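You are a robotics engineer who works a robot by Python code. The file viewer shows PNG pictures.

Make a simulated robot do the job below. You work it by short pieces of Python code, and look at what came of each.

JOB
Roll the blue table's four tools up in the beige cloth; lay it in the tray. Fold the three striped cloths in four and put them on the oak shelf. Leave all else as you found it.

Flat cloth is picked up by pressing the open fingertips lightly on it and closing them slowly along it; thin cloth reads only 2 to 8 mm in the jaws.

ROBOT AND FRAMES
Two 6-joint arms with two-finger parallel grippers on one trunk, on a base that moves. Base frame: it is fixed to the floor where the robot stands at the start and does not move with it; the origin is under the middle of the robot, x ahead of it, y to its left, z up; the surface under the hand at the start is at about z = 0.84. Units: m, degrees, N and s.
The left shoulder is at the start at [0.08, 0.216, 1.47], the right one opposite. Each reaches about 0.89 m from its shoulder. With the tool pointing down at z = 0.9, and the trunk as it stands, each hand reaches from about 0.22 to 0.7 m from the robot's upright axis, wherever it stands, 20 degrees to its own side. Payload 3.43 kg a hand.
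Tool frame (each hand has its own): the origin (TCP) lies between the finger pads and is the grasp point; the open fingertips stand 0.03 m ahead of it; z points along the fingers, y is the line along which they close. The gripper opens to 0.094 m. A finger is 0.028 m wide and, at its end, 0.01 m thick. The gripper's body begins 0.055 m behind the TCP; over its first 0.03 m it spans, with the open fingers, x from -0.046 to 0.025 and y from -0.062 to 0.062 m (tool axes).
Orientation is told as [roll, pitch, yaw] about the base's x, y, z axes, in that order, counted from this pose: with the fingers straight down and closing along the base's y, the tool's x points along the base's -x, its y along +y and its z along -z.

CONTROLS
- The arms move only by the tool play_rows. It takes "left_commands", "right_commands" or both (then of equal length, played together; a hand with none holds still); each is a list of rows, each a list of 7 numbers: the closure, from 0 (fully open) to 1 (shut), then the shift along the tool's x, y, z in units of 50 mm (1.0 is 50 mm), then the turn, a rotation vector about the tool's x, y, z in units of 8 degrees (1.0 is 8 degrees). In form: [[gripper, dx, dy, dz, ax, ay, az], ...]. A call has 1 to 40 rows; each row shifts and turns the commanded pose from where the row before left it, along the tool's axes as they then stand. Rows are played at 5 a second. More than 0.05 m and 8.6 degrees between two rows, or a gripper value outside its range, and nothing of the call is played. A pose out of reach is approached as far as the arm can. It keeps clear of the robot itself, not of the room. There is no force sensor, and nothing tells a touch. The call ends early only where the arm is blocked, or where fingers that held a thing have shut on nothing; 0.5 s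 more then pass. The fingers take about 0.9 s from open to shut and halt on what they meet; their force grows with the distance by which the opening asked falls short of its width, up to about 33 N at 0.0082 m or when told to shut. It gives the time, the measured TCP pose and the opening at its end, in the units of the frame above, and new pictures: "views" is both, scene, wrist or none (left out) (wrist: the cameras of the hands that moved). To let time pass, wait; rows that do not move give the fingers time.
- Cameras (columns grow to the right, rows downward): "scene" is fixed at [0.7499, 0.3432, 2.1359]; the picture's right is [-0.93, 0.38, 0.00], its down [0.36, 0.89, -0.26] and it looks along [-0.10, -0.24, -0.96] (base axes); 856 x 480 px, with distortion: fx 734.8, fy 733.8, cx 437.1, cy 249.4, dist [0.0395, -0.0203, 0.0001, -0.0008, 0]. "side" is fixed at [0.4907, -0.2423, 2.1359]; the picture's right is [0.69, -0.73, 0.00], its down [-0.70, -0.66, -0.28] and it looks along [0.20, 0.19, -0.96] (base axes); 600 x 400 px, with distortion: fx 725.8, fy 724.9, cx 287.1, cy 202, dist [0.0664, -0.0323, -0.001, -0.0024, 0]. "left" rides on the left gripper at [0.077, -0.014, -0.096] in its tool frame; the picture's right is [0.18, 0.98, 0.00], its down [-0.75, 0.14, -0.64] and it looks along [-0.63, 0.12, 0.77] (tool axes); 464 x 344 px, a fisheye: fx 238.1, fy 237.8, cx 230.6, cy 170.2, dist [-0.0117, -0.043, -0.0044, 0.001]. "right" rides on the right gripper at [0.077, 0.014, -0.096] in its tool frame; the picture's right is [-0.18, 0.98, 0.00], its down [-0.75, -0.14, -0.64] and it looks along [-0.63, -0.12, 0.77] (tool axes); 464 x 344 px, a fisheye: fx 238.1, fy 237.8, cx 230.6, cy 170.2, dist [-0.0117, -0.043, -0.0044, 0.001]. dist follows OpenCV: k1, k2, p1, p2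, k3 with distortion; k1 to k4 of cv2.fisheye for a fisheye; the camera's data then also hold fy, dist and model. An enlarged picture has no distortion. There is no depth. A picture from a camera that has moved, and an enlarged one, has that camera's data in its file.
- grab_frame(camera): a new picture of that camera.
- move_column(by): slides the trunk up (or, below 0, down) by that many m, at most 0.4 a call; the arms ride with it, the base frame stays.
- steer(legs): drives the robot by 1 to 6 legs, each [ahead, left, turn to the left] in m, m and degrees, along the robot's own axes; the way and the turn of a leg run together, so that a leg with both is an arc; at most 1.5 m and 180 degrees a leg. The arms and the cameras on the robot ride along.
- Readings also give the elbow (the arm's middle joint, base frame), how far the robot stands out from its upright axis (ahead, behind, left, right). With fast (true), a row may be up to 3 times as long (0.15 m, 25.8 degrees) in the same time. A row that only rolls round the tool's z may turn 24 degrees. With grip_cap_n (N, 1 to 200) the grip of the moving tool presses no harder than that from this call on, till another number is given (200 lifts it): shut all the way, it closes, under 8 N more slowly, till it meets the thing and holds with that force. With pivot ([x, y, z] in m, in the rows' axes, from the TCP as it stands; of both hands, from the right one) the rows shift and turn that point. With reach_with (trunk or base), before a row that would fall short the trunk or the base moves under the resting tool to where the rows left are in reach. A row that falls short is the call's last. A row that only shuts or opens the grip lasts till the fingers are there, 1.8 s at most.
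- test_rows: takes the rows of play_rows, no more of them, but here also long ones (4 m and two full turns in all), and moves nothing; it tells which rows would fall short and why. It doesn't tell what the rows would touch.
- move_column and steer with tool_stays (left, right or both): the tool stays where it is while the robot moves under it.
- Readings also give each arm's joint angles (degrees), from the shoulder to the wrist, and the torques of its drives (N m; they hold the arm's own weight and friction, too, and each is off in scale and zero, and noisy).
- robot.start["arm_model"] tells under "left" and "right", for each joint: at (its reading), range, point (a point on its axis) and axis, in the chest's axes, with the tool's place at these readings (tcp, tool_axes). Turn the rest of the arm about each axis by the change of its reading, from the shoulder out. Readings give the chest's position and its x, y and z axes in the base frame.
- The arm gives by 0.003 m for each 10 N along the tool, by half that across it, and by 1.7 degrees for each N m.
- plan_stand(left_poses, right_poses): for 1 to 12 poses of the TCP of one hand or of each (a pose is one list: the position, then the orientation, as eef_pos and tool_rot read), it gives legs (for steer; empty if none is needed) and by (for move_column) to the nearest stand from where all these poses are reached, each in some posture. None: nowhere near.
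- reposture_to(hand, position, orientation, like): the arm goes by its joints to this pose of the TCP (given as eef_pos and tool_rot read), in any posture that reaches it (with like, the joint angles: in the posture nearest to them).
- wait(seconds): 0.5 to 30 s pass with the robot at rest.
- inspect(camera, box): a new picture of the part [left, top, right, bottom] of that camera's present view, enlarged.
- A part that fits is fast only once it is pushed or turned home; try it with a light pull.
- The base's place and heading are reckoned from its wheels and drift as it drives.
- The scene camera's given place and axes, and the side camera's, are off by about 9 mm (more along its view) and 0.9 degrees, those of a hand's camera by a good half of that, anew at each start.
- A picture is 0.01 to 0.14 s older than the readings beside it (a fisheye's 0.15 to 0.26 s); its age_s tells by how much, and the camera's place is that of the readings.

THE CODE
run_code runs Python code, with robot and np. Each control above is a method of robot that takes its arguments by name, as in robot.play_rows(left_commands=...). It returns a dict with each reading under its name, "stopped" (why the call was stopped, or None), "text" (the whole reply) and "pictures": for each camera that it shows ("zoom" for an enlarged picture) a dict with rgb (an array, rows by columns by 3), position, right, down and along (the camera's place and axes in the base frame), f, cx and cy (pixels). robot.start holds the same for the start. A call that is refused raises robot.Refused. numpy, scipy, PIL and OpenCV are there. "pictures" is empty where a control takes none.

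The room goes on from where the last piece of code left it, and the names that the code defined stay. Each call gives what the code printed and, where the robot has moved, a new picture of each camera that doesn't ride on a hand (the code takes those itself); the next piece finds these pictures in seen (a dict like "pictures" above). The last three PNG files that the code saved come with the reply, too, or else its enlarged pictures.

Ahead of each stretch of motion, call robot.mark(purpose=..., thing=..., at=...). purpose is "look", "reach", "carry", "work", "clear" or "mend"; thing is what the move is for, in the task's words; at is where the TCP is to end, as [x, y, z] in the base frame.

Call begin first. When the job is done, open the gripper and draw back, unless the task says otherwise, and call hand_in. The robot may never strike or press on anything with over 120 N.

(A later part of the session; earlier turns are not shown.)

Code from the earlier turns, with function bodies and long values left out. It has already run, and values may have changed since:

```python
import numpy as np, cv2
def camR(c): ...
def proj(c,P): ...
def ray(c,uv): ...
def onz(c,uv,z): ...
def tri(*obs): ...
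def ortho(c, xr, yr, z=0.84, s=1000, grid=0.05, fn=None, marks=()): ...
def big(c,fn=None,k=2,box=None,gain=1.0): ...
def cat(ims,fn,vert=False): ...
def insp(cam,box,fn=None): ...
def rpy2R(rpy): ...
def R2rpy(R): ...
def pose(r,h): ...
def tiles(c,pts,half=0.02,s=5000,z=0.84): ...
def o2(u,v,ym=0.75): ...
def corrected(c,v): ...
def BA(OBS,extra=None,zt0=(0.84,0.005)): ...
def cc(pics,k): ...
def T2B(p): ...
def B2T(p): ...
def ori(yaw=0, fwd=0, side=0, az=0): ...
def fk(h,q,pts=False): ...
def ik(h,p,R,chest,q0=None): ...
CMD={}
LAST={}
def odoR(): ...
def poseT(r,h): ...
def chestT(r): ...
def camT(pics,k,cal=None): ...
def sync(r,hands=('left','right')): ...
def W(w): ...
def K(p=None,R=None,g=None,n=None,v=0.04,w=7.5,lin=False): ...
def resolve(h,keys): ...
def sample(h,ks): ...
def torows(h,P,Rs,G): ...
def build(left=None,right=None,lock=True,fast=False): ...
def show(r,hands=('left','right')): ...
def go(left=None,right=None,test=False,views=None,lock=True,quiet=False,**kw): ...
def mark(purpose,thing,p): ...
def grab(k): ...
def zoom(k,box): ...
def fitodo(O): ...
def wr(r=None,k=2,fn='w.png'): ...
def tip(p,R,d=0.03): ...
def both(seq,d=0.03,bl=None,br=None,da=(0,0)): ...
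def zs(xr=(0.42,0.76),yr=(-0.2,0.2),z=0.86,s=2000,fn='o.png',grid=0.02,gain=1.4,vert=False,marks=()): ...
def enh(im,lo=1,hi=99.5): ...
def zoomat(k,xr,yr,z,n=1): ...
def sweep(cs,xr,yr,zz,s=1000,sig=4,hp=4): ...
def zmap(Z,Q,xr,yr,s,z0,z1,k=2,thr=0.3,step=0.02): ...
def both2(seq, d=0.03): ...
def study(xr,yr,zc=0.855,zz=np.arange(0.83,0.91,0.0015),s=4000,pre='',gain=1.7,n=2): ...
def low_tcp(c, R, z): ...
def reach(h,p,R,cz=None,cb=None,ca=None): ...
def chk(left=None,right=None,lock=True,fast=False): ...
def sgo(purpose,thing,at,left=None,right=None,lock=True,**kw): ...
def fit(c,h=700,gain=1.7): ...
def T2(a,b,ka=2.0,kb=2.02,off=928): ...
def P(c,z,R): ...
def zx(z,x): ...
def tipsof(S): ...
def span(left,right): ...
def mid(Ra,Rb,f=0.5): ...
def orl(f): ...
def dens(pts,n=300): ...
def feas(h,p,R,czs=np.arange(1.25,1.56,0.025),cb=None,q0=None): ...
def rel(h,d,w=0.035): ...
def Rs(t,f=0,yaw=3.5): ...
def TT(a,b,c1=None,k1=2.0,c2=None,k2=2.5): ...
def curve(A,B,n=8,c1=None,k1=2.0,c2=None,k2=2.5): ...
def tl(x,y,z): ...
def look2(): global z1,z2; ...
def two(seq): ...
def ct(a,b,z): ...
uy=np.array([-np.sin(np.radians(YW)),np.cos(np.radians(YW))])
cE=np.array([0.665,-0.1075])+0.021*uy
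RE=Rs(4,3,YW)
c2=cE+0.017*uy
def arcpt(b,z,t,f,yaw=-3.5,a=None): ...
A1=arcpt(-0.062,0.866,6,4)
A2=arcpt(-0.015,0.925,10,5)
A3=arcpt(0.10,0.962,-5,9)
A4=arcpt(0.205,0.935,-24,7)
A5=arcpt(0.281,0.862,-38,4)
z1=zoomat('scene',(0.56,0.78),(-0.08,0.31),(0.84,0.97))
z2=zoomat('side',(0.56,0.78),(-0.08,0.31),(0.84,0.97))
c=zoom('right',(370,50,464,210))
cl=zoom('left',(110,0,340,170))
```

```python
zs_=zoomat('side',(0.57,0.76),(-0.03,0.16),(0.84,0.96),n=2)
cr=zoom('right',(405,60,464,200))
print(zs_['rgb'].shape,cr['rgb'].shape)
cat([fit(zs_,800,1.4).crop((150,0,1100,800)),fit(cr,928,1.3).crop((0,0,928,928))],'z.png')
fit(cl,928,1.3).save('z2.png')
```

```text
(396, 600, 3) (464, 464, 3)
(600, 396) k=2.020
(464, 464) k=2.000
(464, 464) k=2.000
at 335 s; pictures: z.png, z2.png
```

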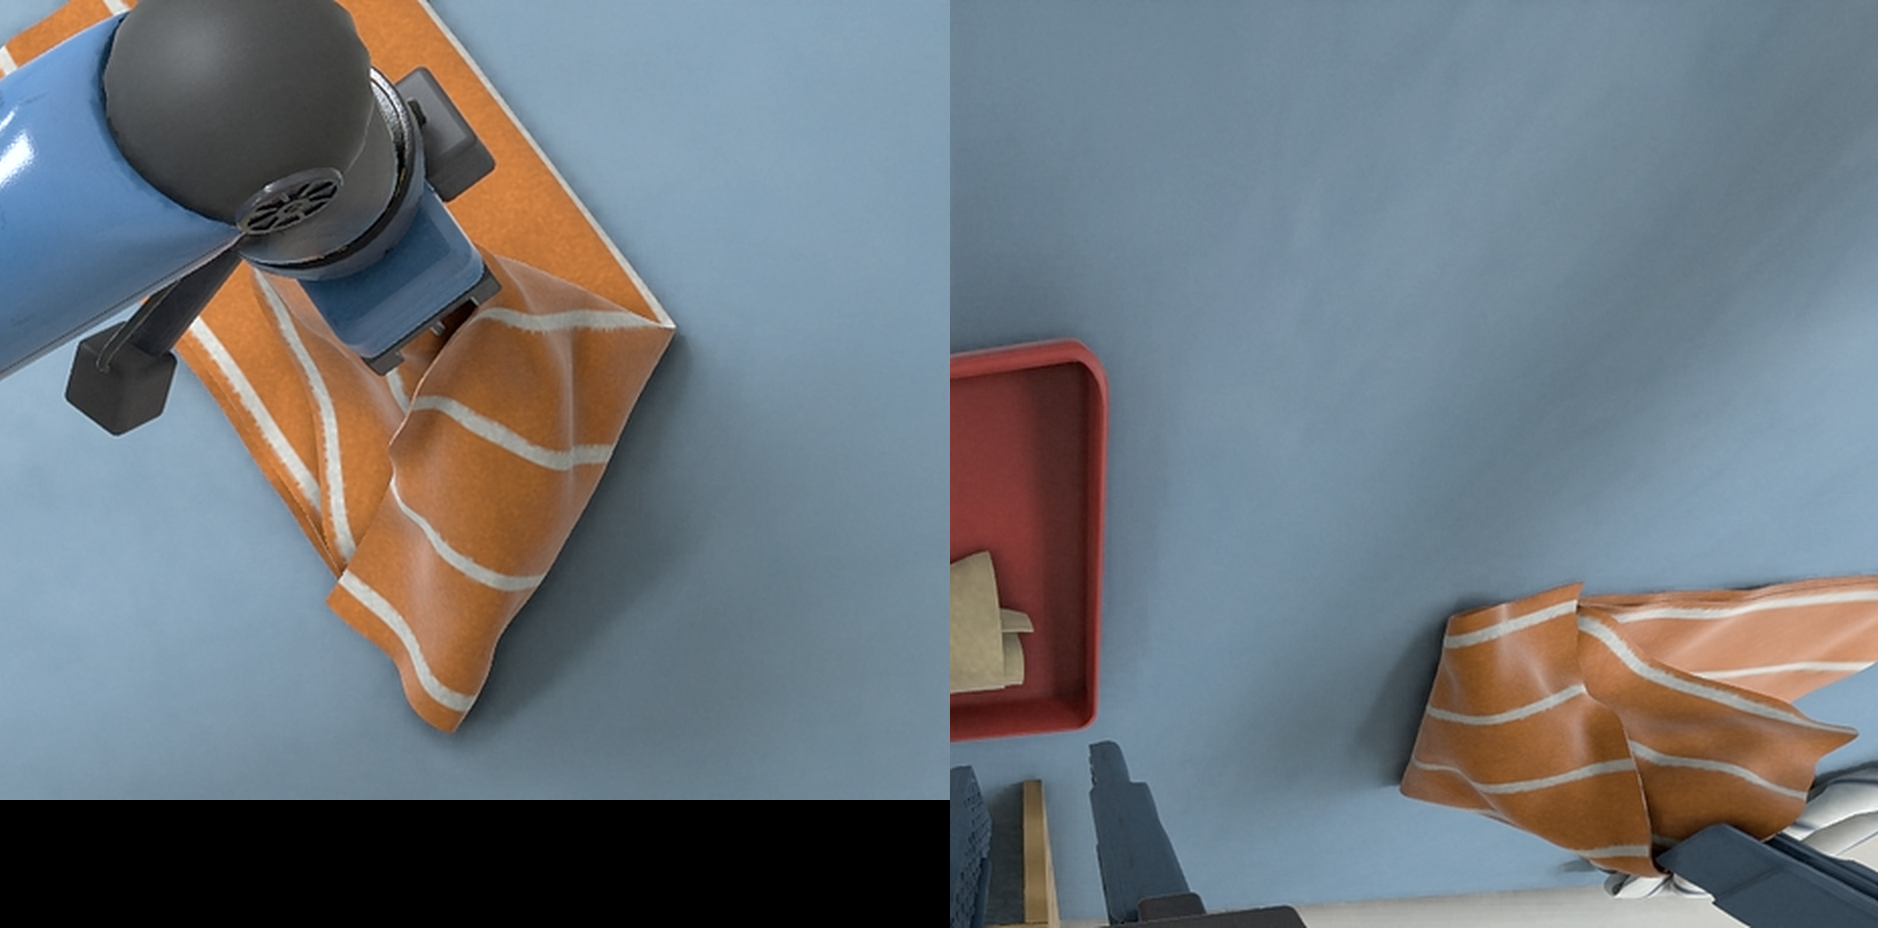

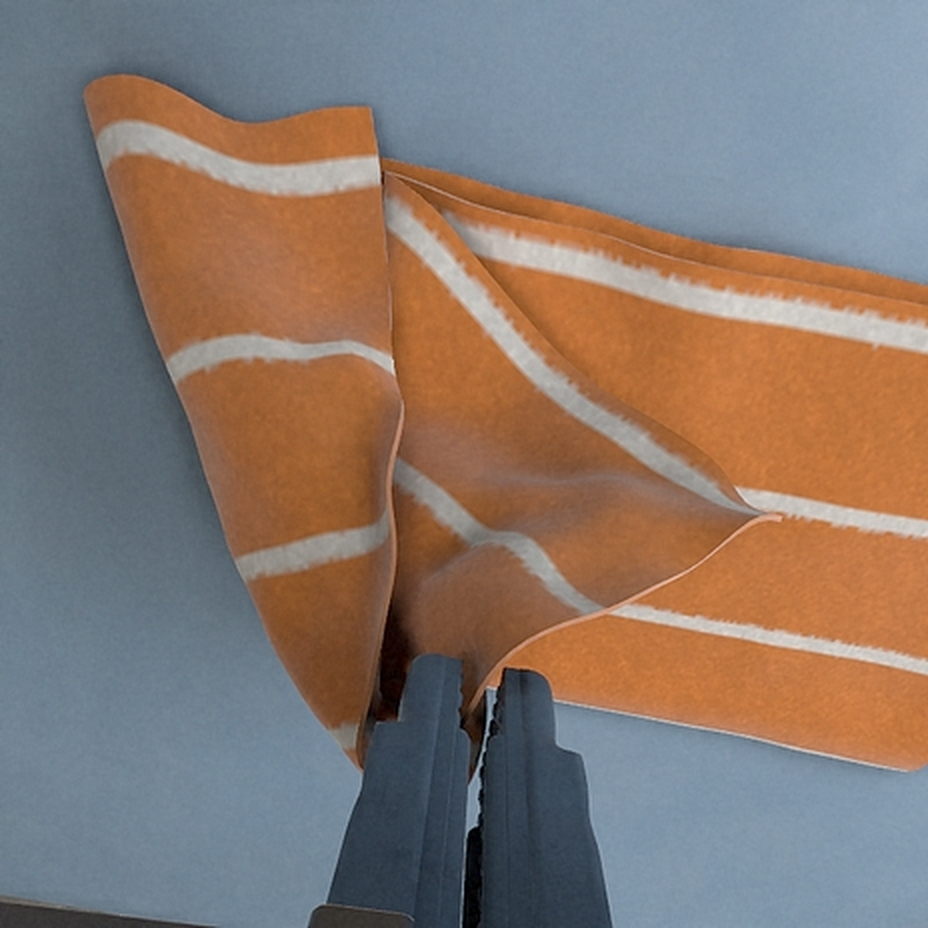

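```python
def T3(s=None,r=None,l=None):
    obs=[]
    if s is not None: obs.append((zs_,(np.array([s[0]+150,s[1]])+.5)/2.02-.5))
    if r is not None: obs.append((cr,(np.array([r[0]-950,r[1]])+.5)/2-.5))
    if l is not None: obs.append((cl,(np.array(l)+.5)/2-.5))
    p,e=tri(*obs); return np.round(p,4),np.round(e,4)
print('corner',T3((327,603),(1583,582),(371,107)))
print('s1',T3((343,578),(1578,607),(380,172)))
print('s2',T3((392,482),(1587,688),(393,364)))
print('s3',T3((412,402),(1633,765),(388,527)))
print('s4',T3((482,315),(1648,852),(358,738)))
print('inner corner',T3(None,(1858,733),(781,518)))
print('loop',T3((455,732),(1448,618),(84,92)))
print('dip',T3((395,660),(1500,605),(240,122)))
print('far kink',T3((676,326),(1402,795),None))
```

```text
corner (array([0.589 , 0.0492, 0.8374]), array([0.001 , 0.0003, 0.0008]))
s1 (array([0.5996, 0.0524, 0.8433]), array([0.0017, 0.0006, 0.0013]))
s2 (array([0.6323, 0.0635, 0.8757]), array([0.0009, 0.0002, 0.0011]))
s3 (array([0.6523, 0.0729, 0.9212]), array([0.0019, 0.0009, 0.0021]))
s4 (array([0.6829, 0.0753, 0.9625]), array([0.0009, 0.0027, 0.002 ]))
inner corner (array([0.6364, 0.1598, 0.9241]), array([0.0004, 0.0004]))
loop (array([ 0.5964, -0.0201,  0.8453]), array([0.0008, 0.0012, 0.0008]))
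dip (array([0.5967, 0.0153, 0.836 ]), array([0.0017, 0.0018, 0.0003]))
far kink (array([0.7537, 0.0493, 0.851 ]), array([0., 0.]))
at 335 s; pictures: none, as the robot has not moved
```

```python
A4=arcpt(0.205,0.940,-24,7,a=0.695); A45=arcpt(0.262,0.893,-34,5,a=0.69)
r=sgo('work','orange striped cloth, second fold',A5[0],left=[K(*A4,n=6),K(*A45,n=4)])
wr()
z1=zoomat('scene',(0.56,0.78),(0.0,0.31),(0.84,0.90)); z2=zoomat('side',(0.56,0.78),(0.0,0.31),(0.84,0.90))
cat([fit(z1,720,1.4).crop((250,0,1050,720)),fit(z2,720,1.4)],'z.png')
```

```text
rows 10 t=337.3 stopped=None chest=[ 0.127 -0.001  1.467]
 left p=[0.6879 0.2794 0.9185] err_mm=[-0.5  0.6  0.7] ang=0.2 w=0.0074 q=[21, 26, 0, 58, 33, -94, -24] tq=[-0.82, 18.68, 0.35, 6.42, 0.7, -0.21, 0.02]
(856, 479) k=1.503
(600, 396) k=1.818
at 337 s; pictures: scene, side, w.png, z.png
```

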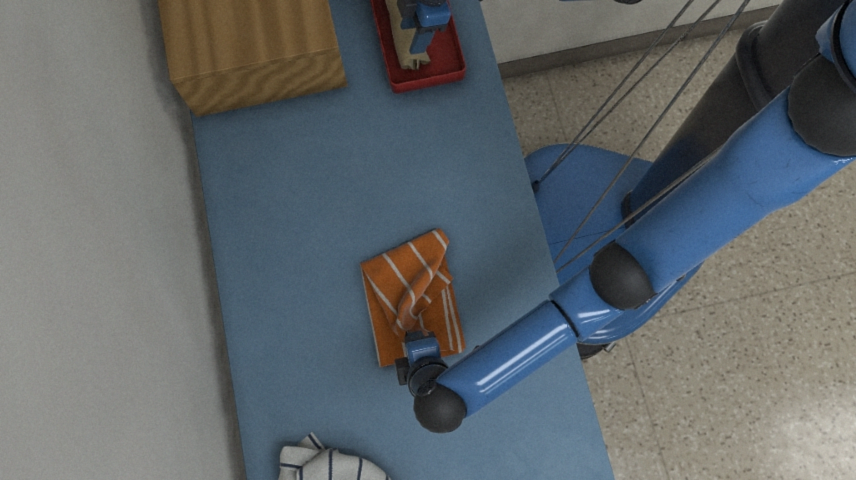

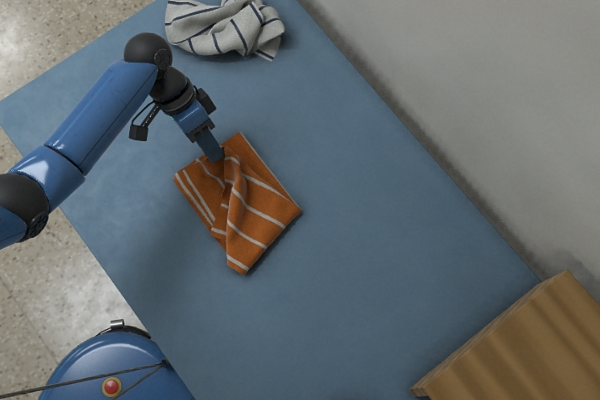

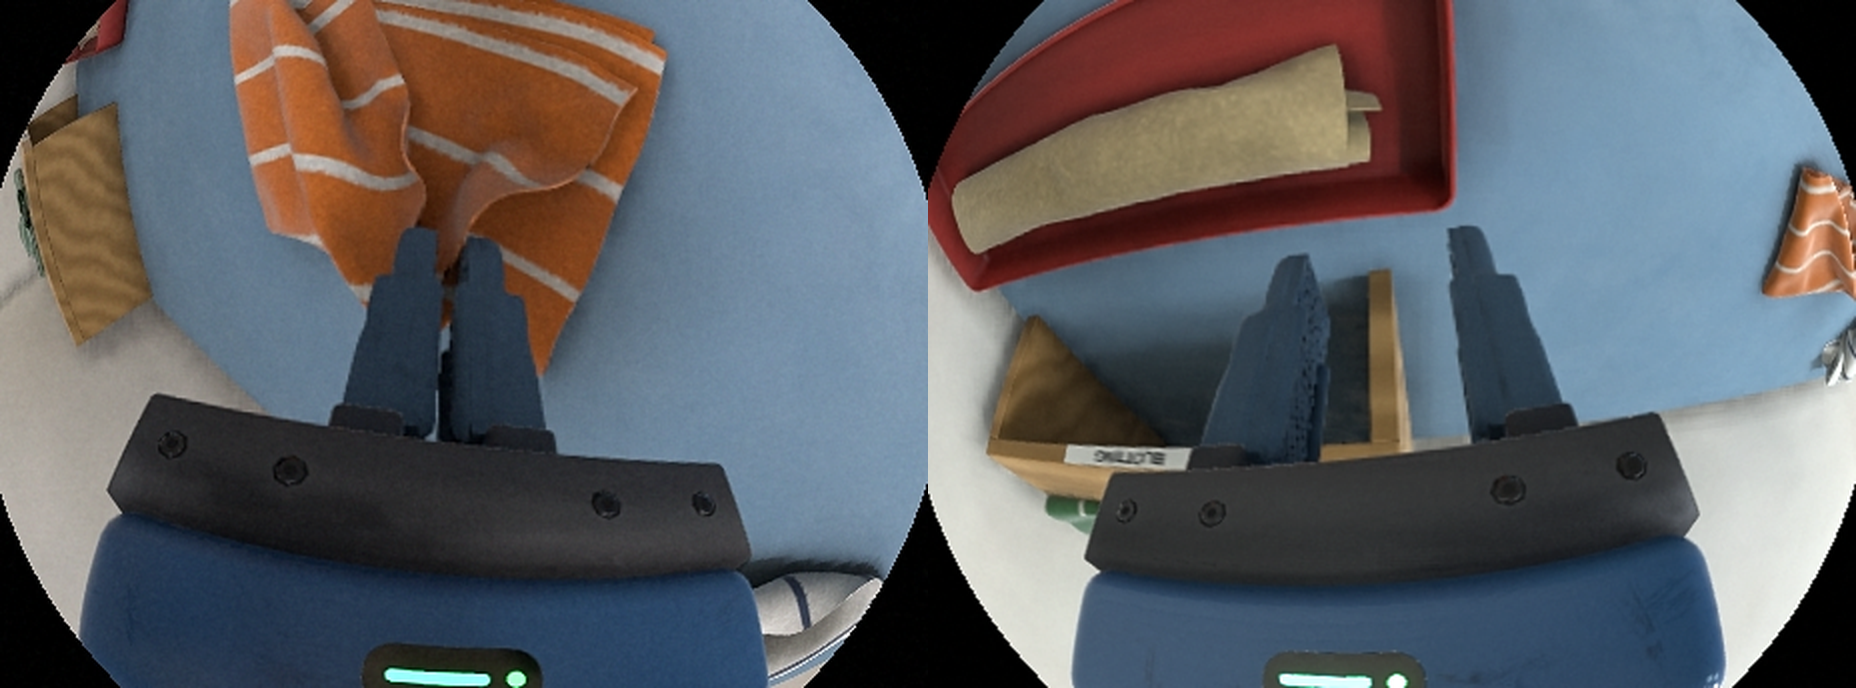

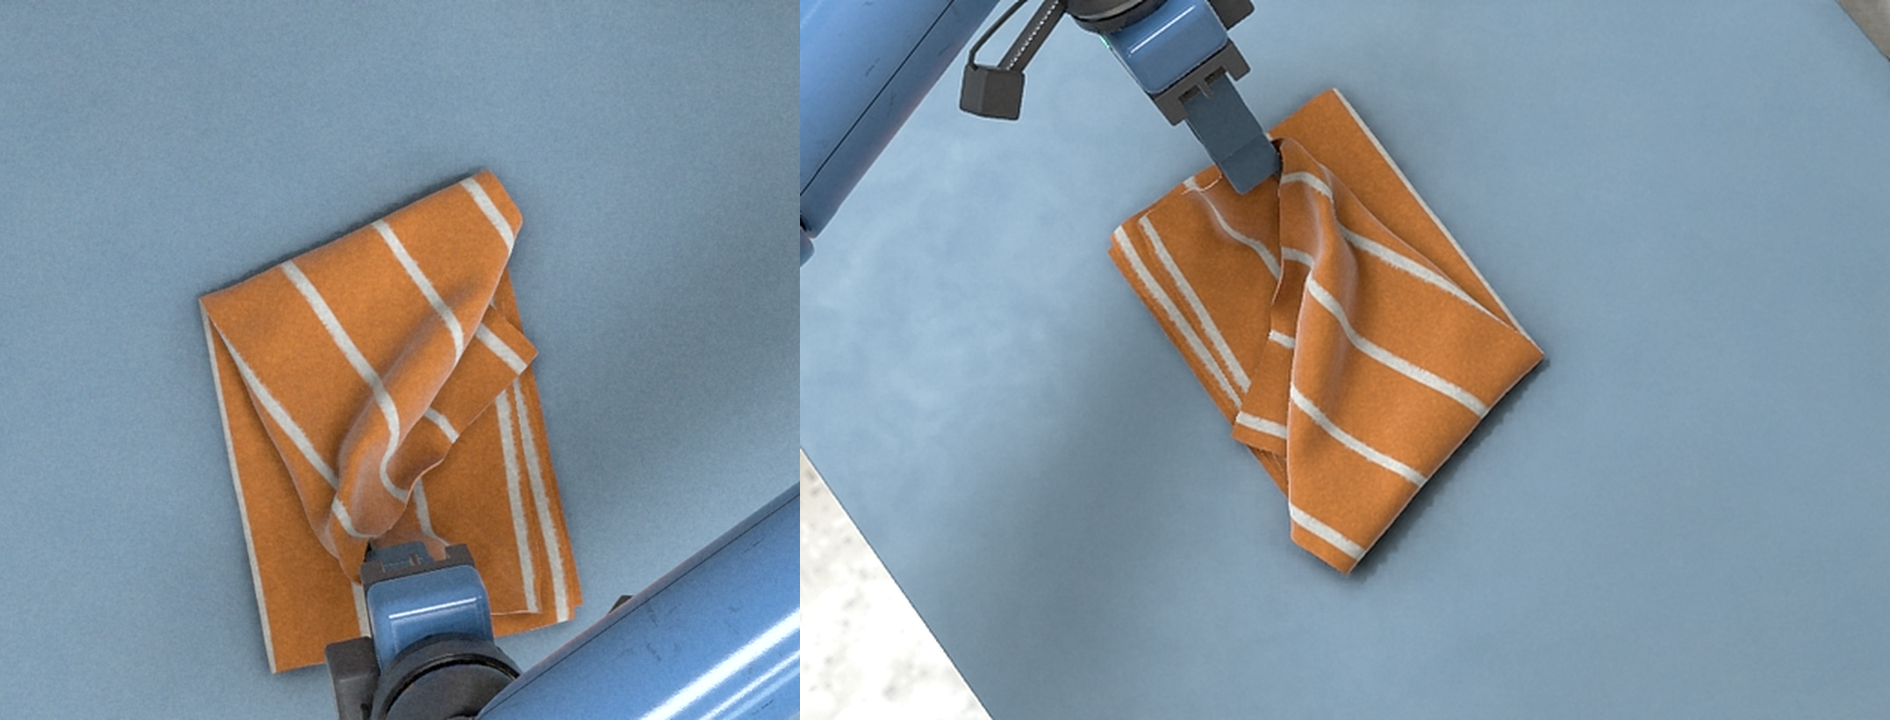

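```python
A5=arcpt(0.283,0.862,-38,4,a=0.695)
r=sgo('work','orange striped cloth, second fold',A5[0],left=[K(*A5,n=4)])
L=rel('left',(0.0,0.045,0.035),w=0.035)
r=sgo('clear','orange striped cloth',L[-1]['p'] if isinstance(L[-1],dict) else A5[0]+[0,0.05,0.04],left=L)
wr()
zs((0.57,0.79),(0.03,0.33),z=0.848,s=3000,grid=0.02,fn='o.png')
```

```text
rows 4 t=338.7 stopped=None chest=[ 0.127 -0.001  1.467]
 left p=[0.6939 0.3023 0.8863] err_mm=[-0.1  0.8  0.7] ang=0.2 w=0.0076 q=[24, 36, 0, 33, 35, -86, -34] tq=[-0.19, 21.21, -0.17, 6.08, 0.79, -0.31, 0.03]
rows 6 t=340.5 stopped=None chest=[ 0.127 -0.001  1.467]
 left p=[0.6932 0.3346 0.9307] err_mm=[-0.1  0.3  0.6] ang=0.3 w=0.0356 q=[27, 34, 0, 45, 34, -96, -31] tq=[-0.33, 21.97, 0.02, 5.61, 0.86, -0.23, -0.01]
at 341 s; pictures: scene, side, w.png, o.png
```

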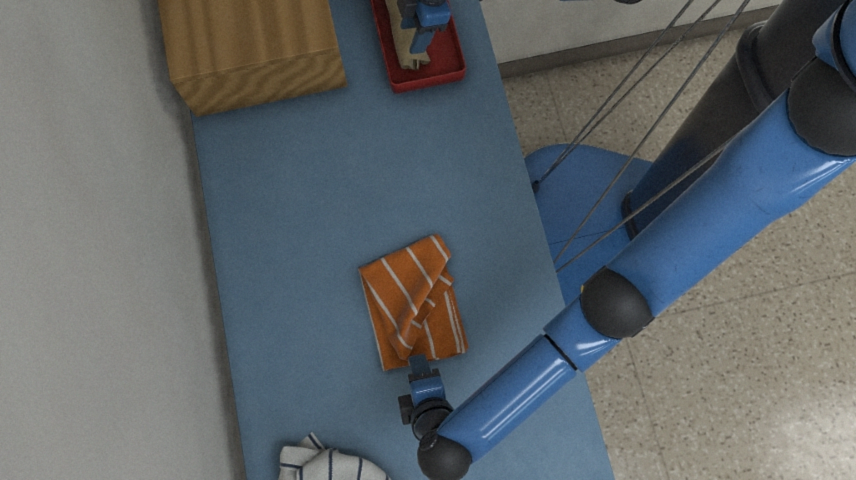

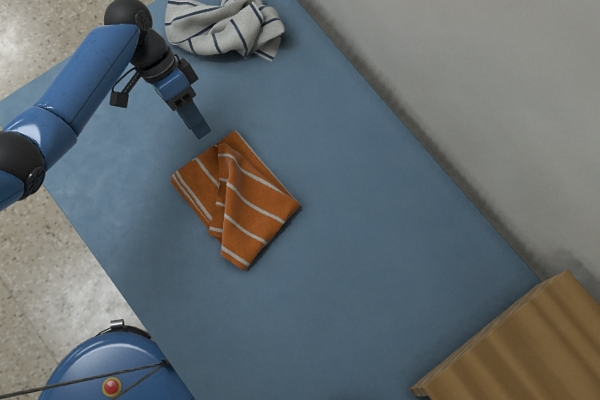

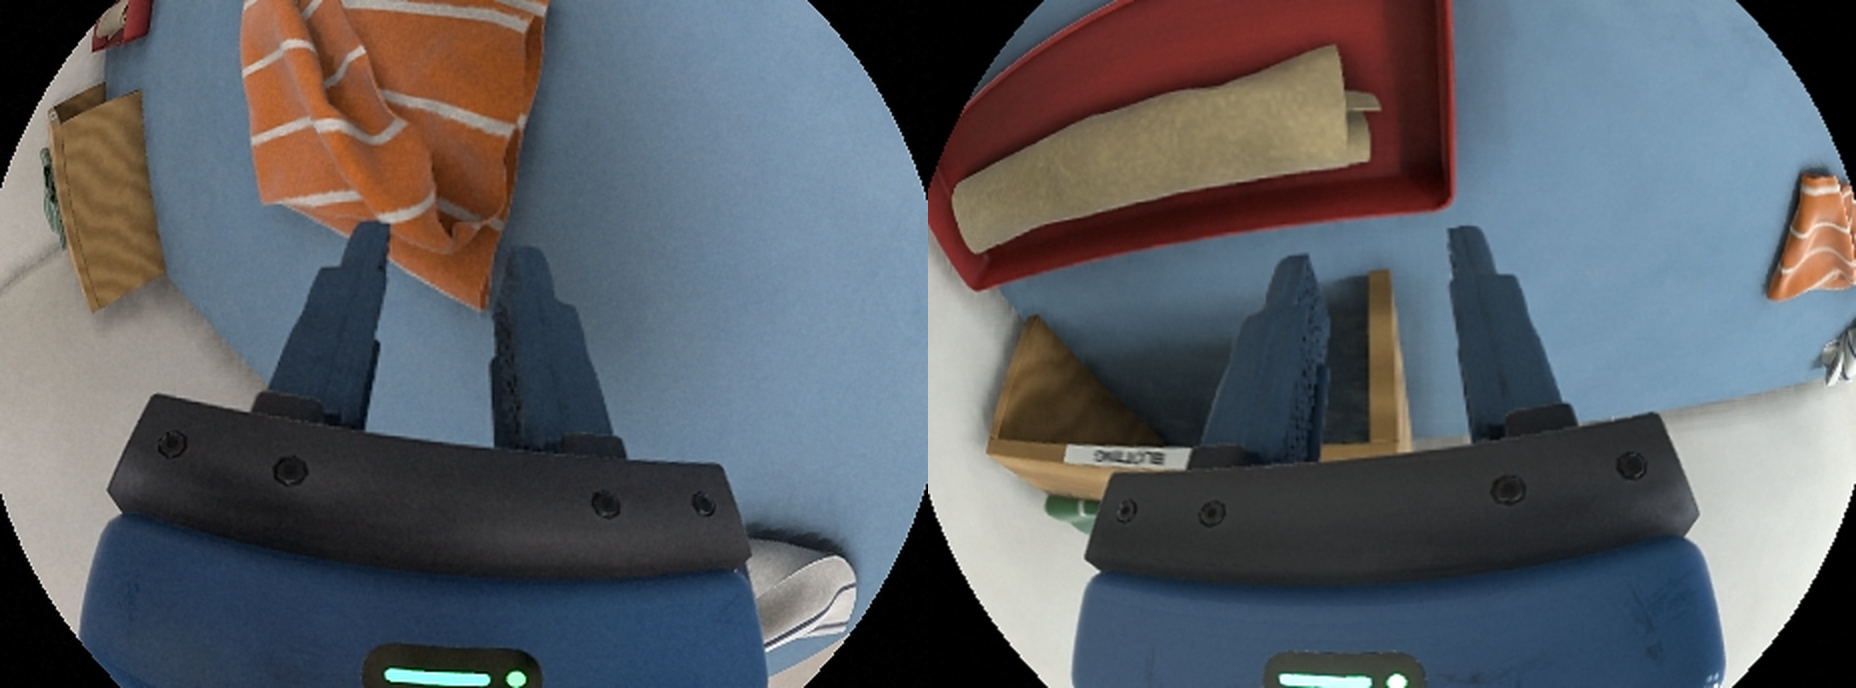

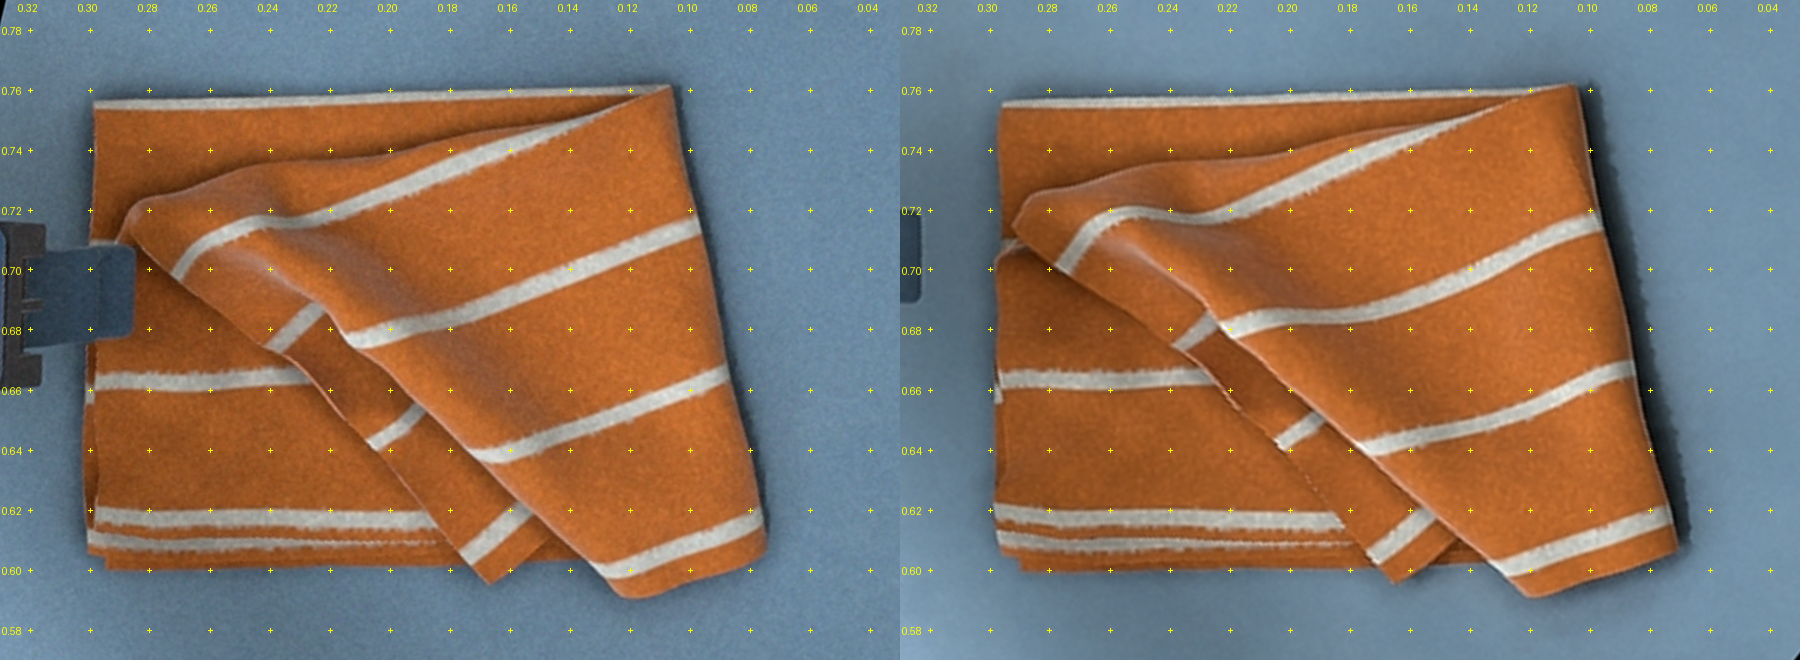

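```python
cs,Z,Q=study((0.58,0.68),(0.11,0.25),zc=0.845,zz=np.arange(0.83,0.885,0.001),s=6000)
e_=np.array([np.cos(np.radians(40)),np.sin(np.radians(40))]); n_=np.array([e_[1],-e_[0]])
RN=ori(-50,0); print(np.round(RN,2)); print(np.round(ori(-50,0,3),3))
feas('left',P((0.626,0.182),0.843,RN),RN); feas('left',P((0.636,0.283),0.845,ori(-90)),ori(-90))
```

```text
[[-0.64  0.77  0.  ]
 [ 0.77  0.64  0.  ]
 [ 0.    0.   -1.  ]]
[[-0.643  0.766  0.   ]
 [ 0.765  0.642  0.052]
 [ 0.04   0.034 -0.999]]
left [0.626 0.182 0.873] (np.float64(1.35), np.float64(1.55))
left [0.636 0.283 0.875] (np.float64(1.35), np.float64(1.55))
at 341 s; pictures: o1.png, zm.png
```

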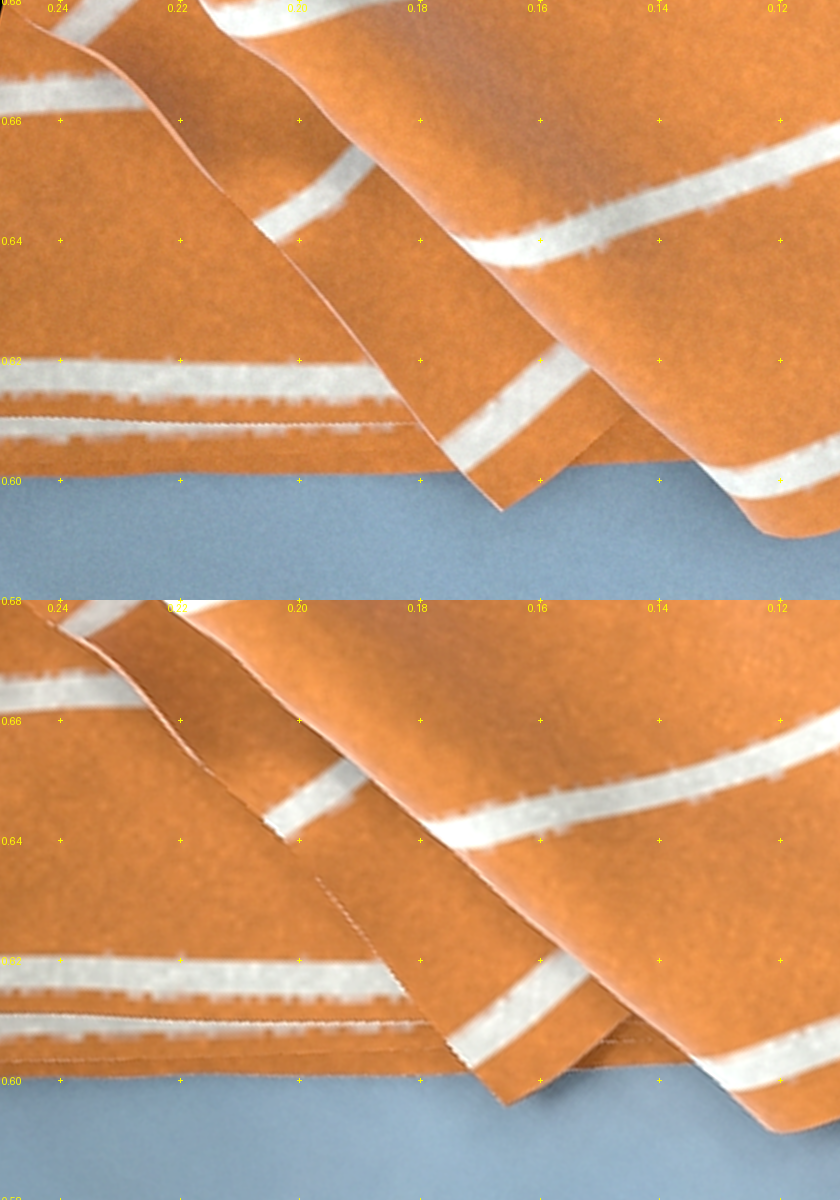

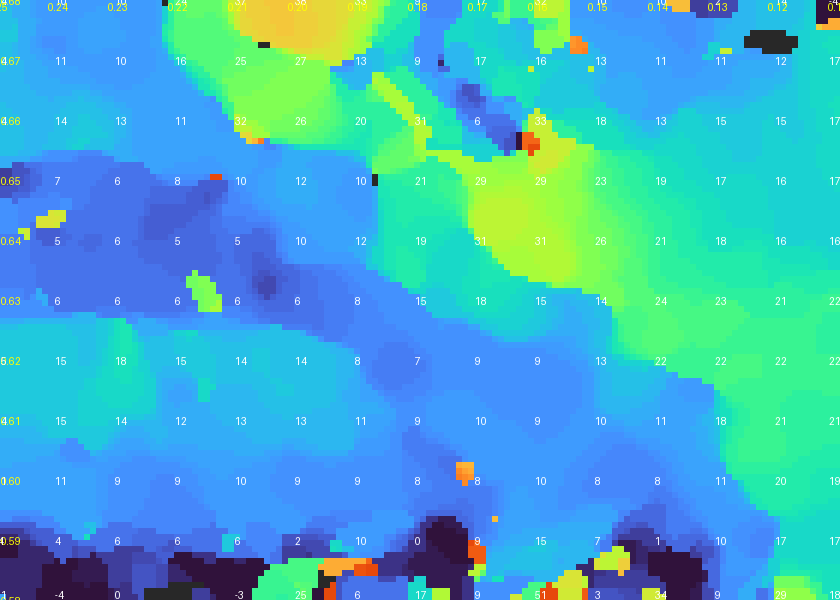

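```python
cN=np.array([0.6245,0.183]); RN=Rs(0,-2,-46)
R0=CMD['left'][1]
L=[K((0.66,0.27,0.935),mid(R0,RN,0.5),g=W(0.029),n=4),K(P(cN+[-0.002,0.008],0.882,RN),RN,n=4),K(P(cN,0.856,RN),RN,n=3)]
r=sgo('mend',"orange striped cloth, top layer's corner",P(cN,0.844,RN),left=L)
wr()
zs((0.57,0.70),(0.10,0.26),z=0.848,s=4000,grid=0.02,fn='o.png')
```

```text
rows 11 t=343.1 stopped=None chest=[ 0.127 -0.001  1.467]
 left p=[0.6256 0.182  0.8861] err_mm=[ 0.4 -0.2  0.1] ang=38.2 w=0.0296 q=[-5, 11, 0, 80, -1, -93, -41] tq=[-0.37, 14.16, -0.09, 7.14, 0.03, -0.19, -0.02]
at 343 s; pictures: scene, side, w.png, o.png
```

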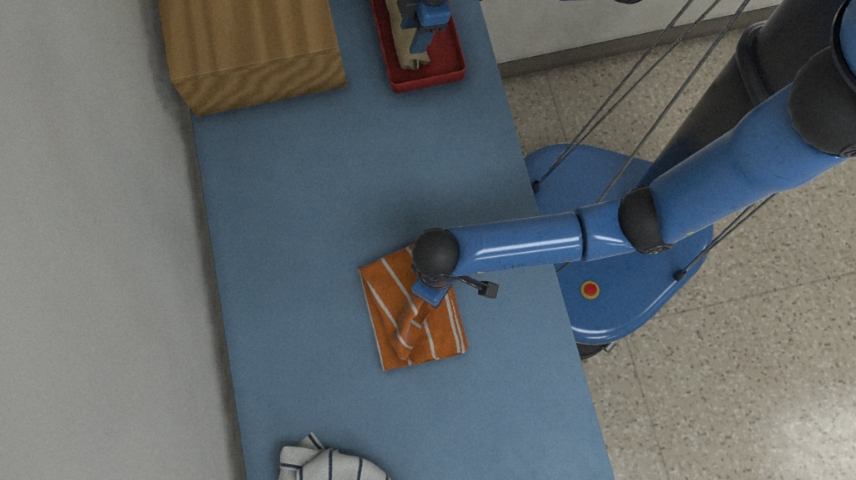

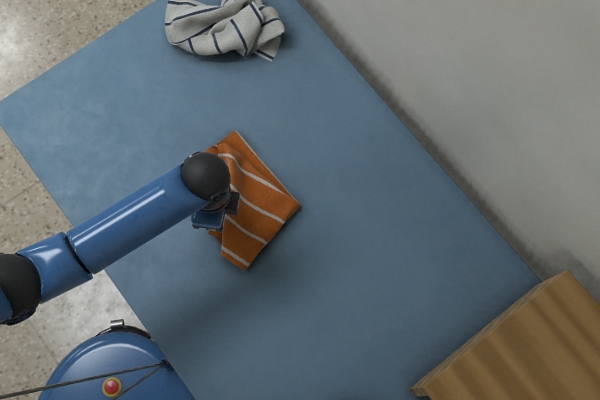

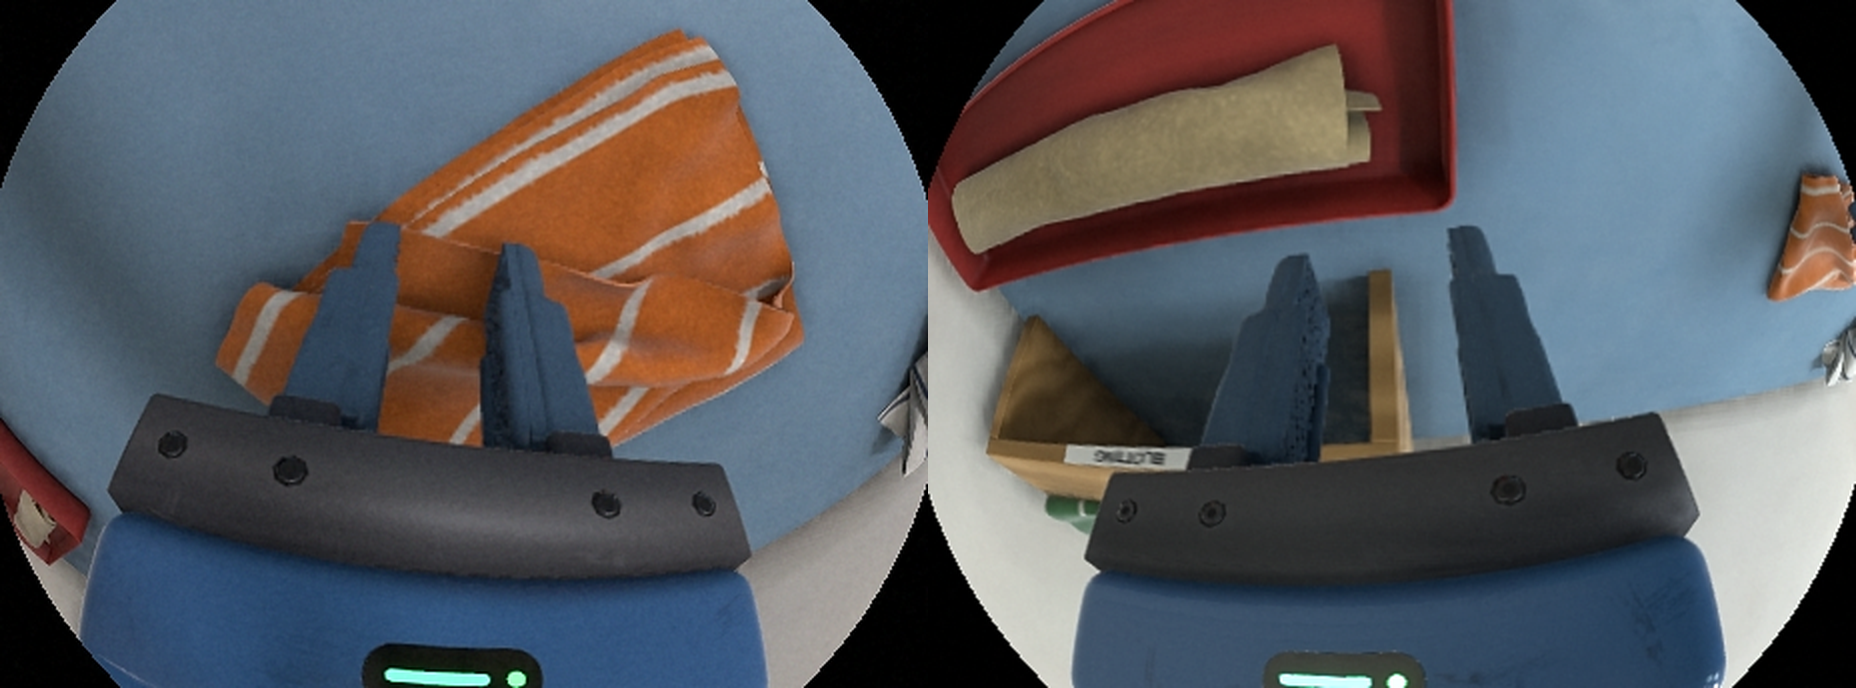

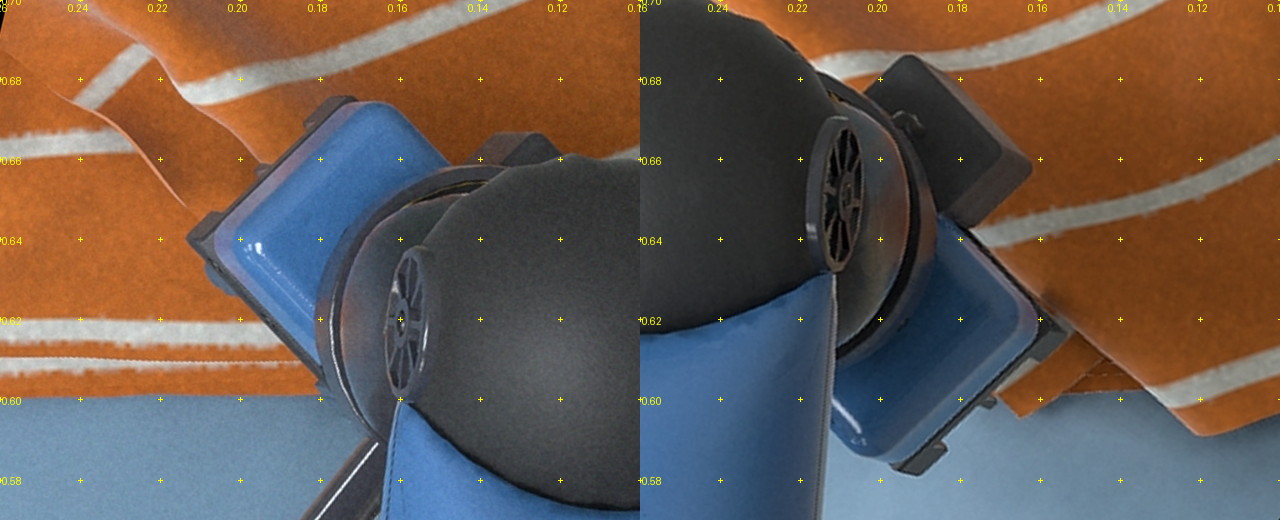

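```python
import types
used={}
for nm,f in list(globals().items()):
    if isinstance(f,types.FunctionType) and f.__globals__ is globals():
        def names(co):
            s=set(co.co_names)
            for c_ in co.co_consts:
                if isinstance(c_,types.CodeType): s|=names(c_)
            return s
        for x in names(f.__code__):
            if x in globals() and not isinstance(globals()[x],(types.FunctionType,types.ModuleType,type)): used.setdefault(x,[]).append(nm)
print(used)
R0=np.diag([-1.,1,-1])
show(LAST['r']); print(np.round(CMD['left'][1],3)); print(np.round(poseT(LAST['r'],'left')[1],3)); print(np.round(ori(-50,0),2))
```

```text
{'robot': ['insp', 'go', 'mark', 'grab', 'zoom', 'chk'], 'R0': ['rpy2R', 'R2rpy', 'ori'], 'x': ['BA', 'ik', 'fitodo'], 'FING': ['BA'], 'HGT': ['BA'], 'cams': ['BA'], 'st': ['BA'], 'P0': ['BA'], 'CAL': ['cc', 'camT'], 'RT': ['T2B', 'B2T', 'camT', 'poseT', 'chestT', 'mark'], 'ODO': ['camT', 'poseT', 'chestT', 'odoR', 'mark', 'fitodo'], 'AM': ['fk', 'ik'], 'JI': ['ik'], 'LAST': ['sync', 'go', 'reach', 'feas'], 'CMD': ['sync', 'resolve', 'sample', 'torows', 'build', 'show', 'go', 'rel'], 'GR': ['resolve', 'sample', 'go'], 'PT': ['fitodo'], 'BL': ['both', 'both2'], 'BR': ['both', 'both2'], 'ZC': ['zs'], 'z1': ['T2', 'look2'], 'z2': ['T2', 'look2'], 'q2': ['TT'], 'q1': ['TT'], 'p0': ['tl'], 'RP3': ['tl'], 'Rb': ['ct'], 'cr': ['T3'], 'cl': ['T3'], 'zs_': ['T3']}
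t=343.1 stopped=None chest=[ 0.127 -0.001  1.467]
 left p=[0.6256 0.182  0.8861] err_mm=[ 0.4 -0.2  0.1] ang=0.0 w=0.0296 q=[-5, 11, 0, 80, -1, -93, -41] tq=[-0.37, 14.16, -0.09, 7.14, 0.03, -0.19, -0.02]
 right p=[ 0.5652 -0.2602  0.9997] err_mm=[ 0.2 -0.2 -0.3] ang=0.3 w=0.0416 q=[8, -5, 0, 119, 2, -99, -12] tq=[1.51, 7.17, 0.32, 7.27, 0.02, 0.1, -0.03]
[[-0.694  0.719 -0.024]
 [ 0.719  0.695  0.025]
 [ 0.035  0.    -0.999]]
[[-0.694  0.72  -0.024]
 [ 0.719  0.694  0.025]
 [ 0.035  0.    -0.999]]
[[-0.64  0.77  0.  ]
 [ 0.77  0.64  0.  ]
 [ 0.    0.   -1.  ]]
at 343 s; pictures: none, as the robot has not moved
```

```python
r=sgo('mend',"orange striped cloth, top layer's corner",P(cN,0.8435,RN),left=[K(P(cN,0.8435,RN),RN,n=3,lin=True),K(n=1)])
wr(fn='w0.png')
if abs(poseT(r,'left')[0][2]-CMD['left'][0][2])<0.005:
    r=go(left=[K(g=1,n=7,lin=True),K(n=2)])
    wr()
```

```text
rows 4 t=344.1 stopped=None chest=[ 0.126 -0.002  1.467]
 left p=[0.6254 0.1828 0.8755] err_mm=[0.1 0.5 2. ] ang=0.1 w=0.0296 q=[-5, 12, 0, 78, -1, -91, -41] tq=[-0.15, 13.62, -0.15, 5.77, 0.09, 0.01, -0.09]
rows 9 t=348.7 stopped=None chest=[ 0.126 -0.002  1.467]
 left p=[0.6251 0.1822 0.8753] err_mm=[-0.1 -0.   1.8] ang=0.3 w=0.0000 q=[-5, 11, 0, 78, -1, -91, -41] tq=[-0.11, 12.9, -0.29, 5.34, -0.1, -0.14, -0.02]
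at 349 s; pictures: scene, side, w0.png, w.png
```

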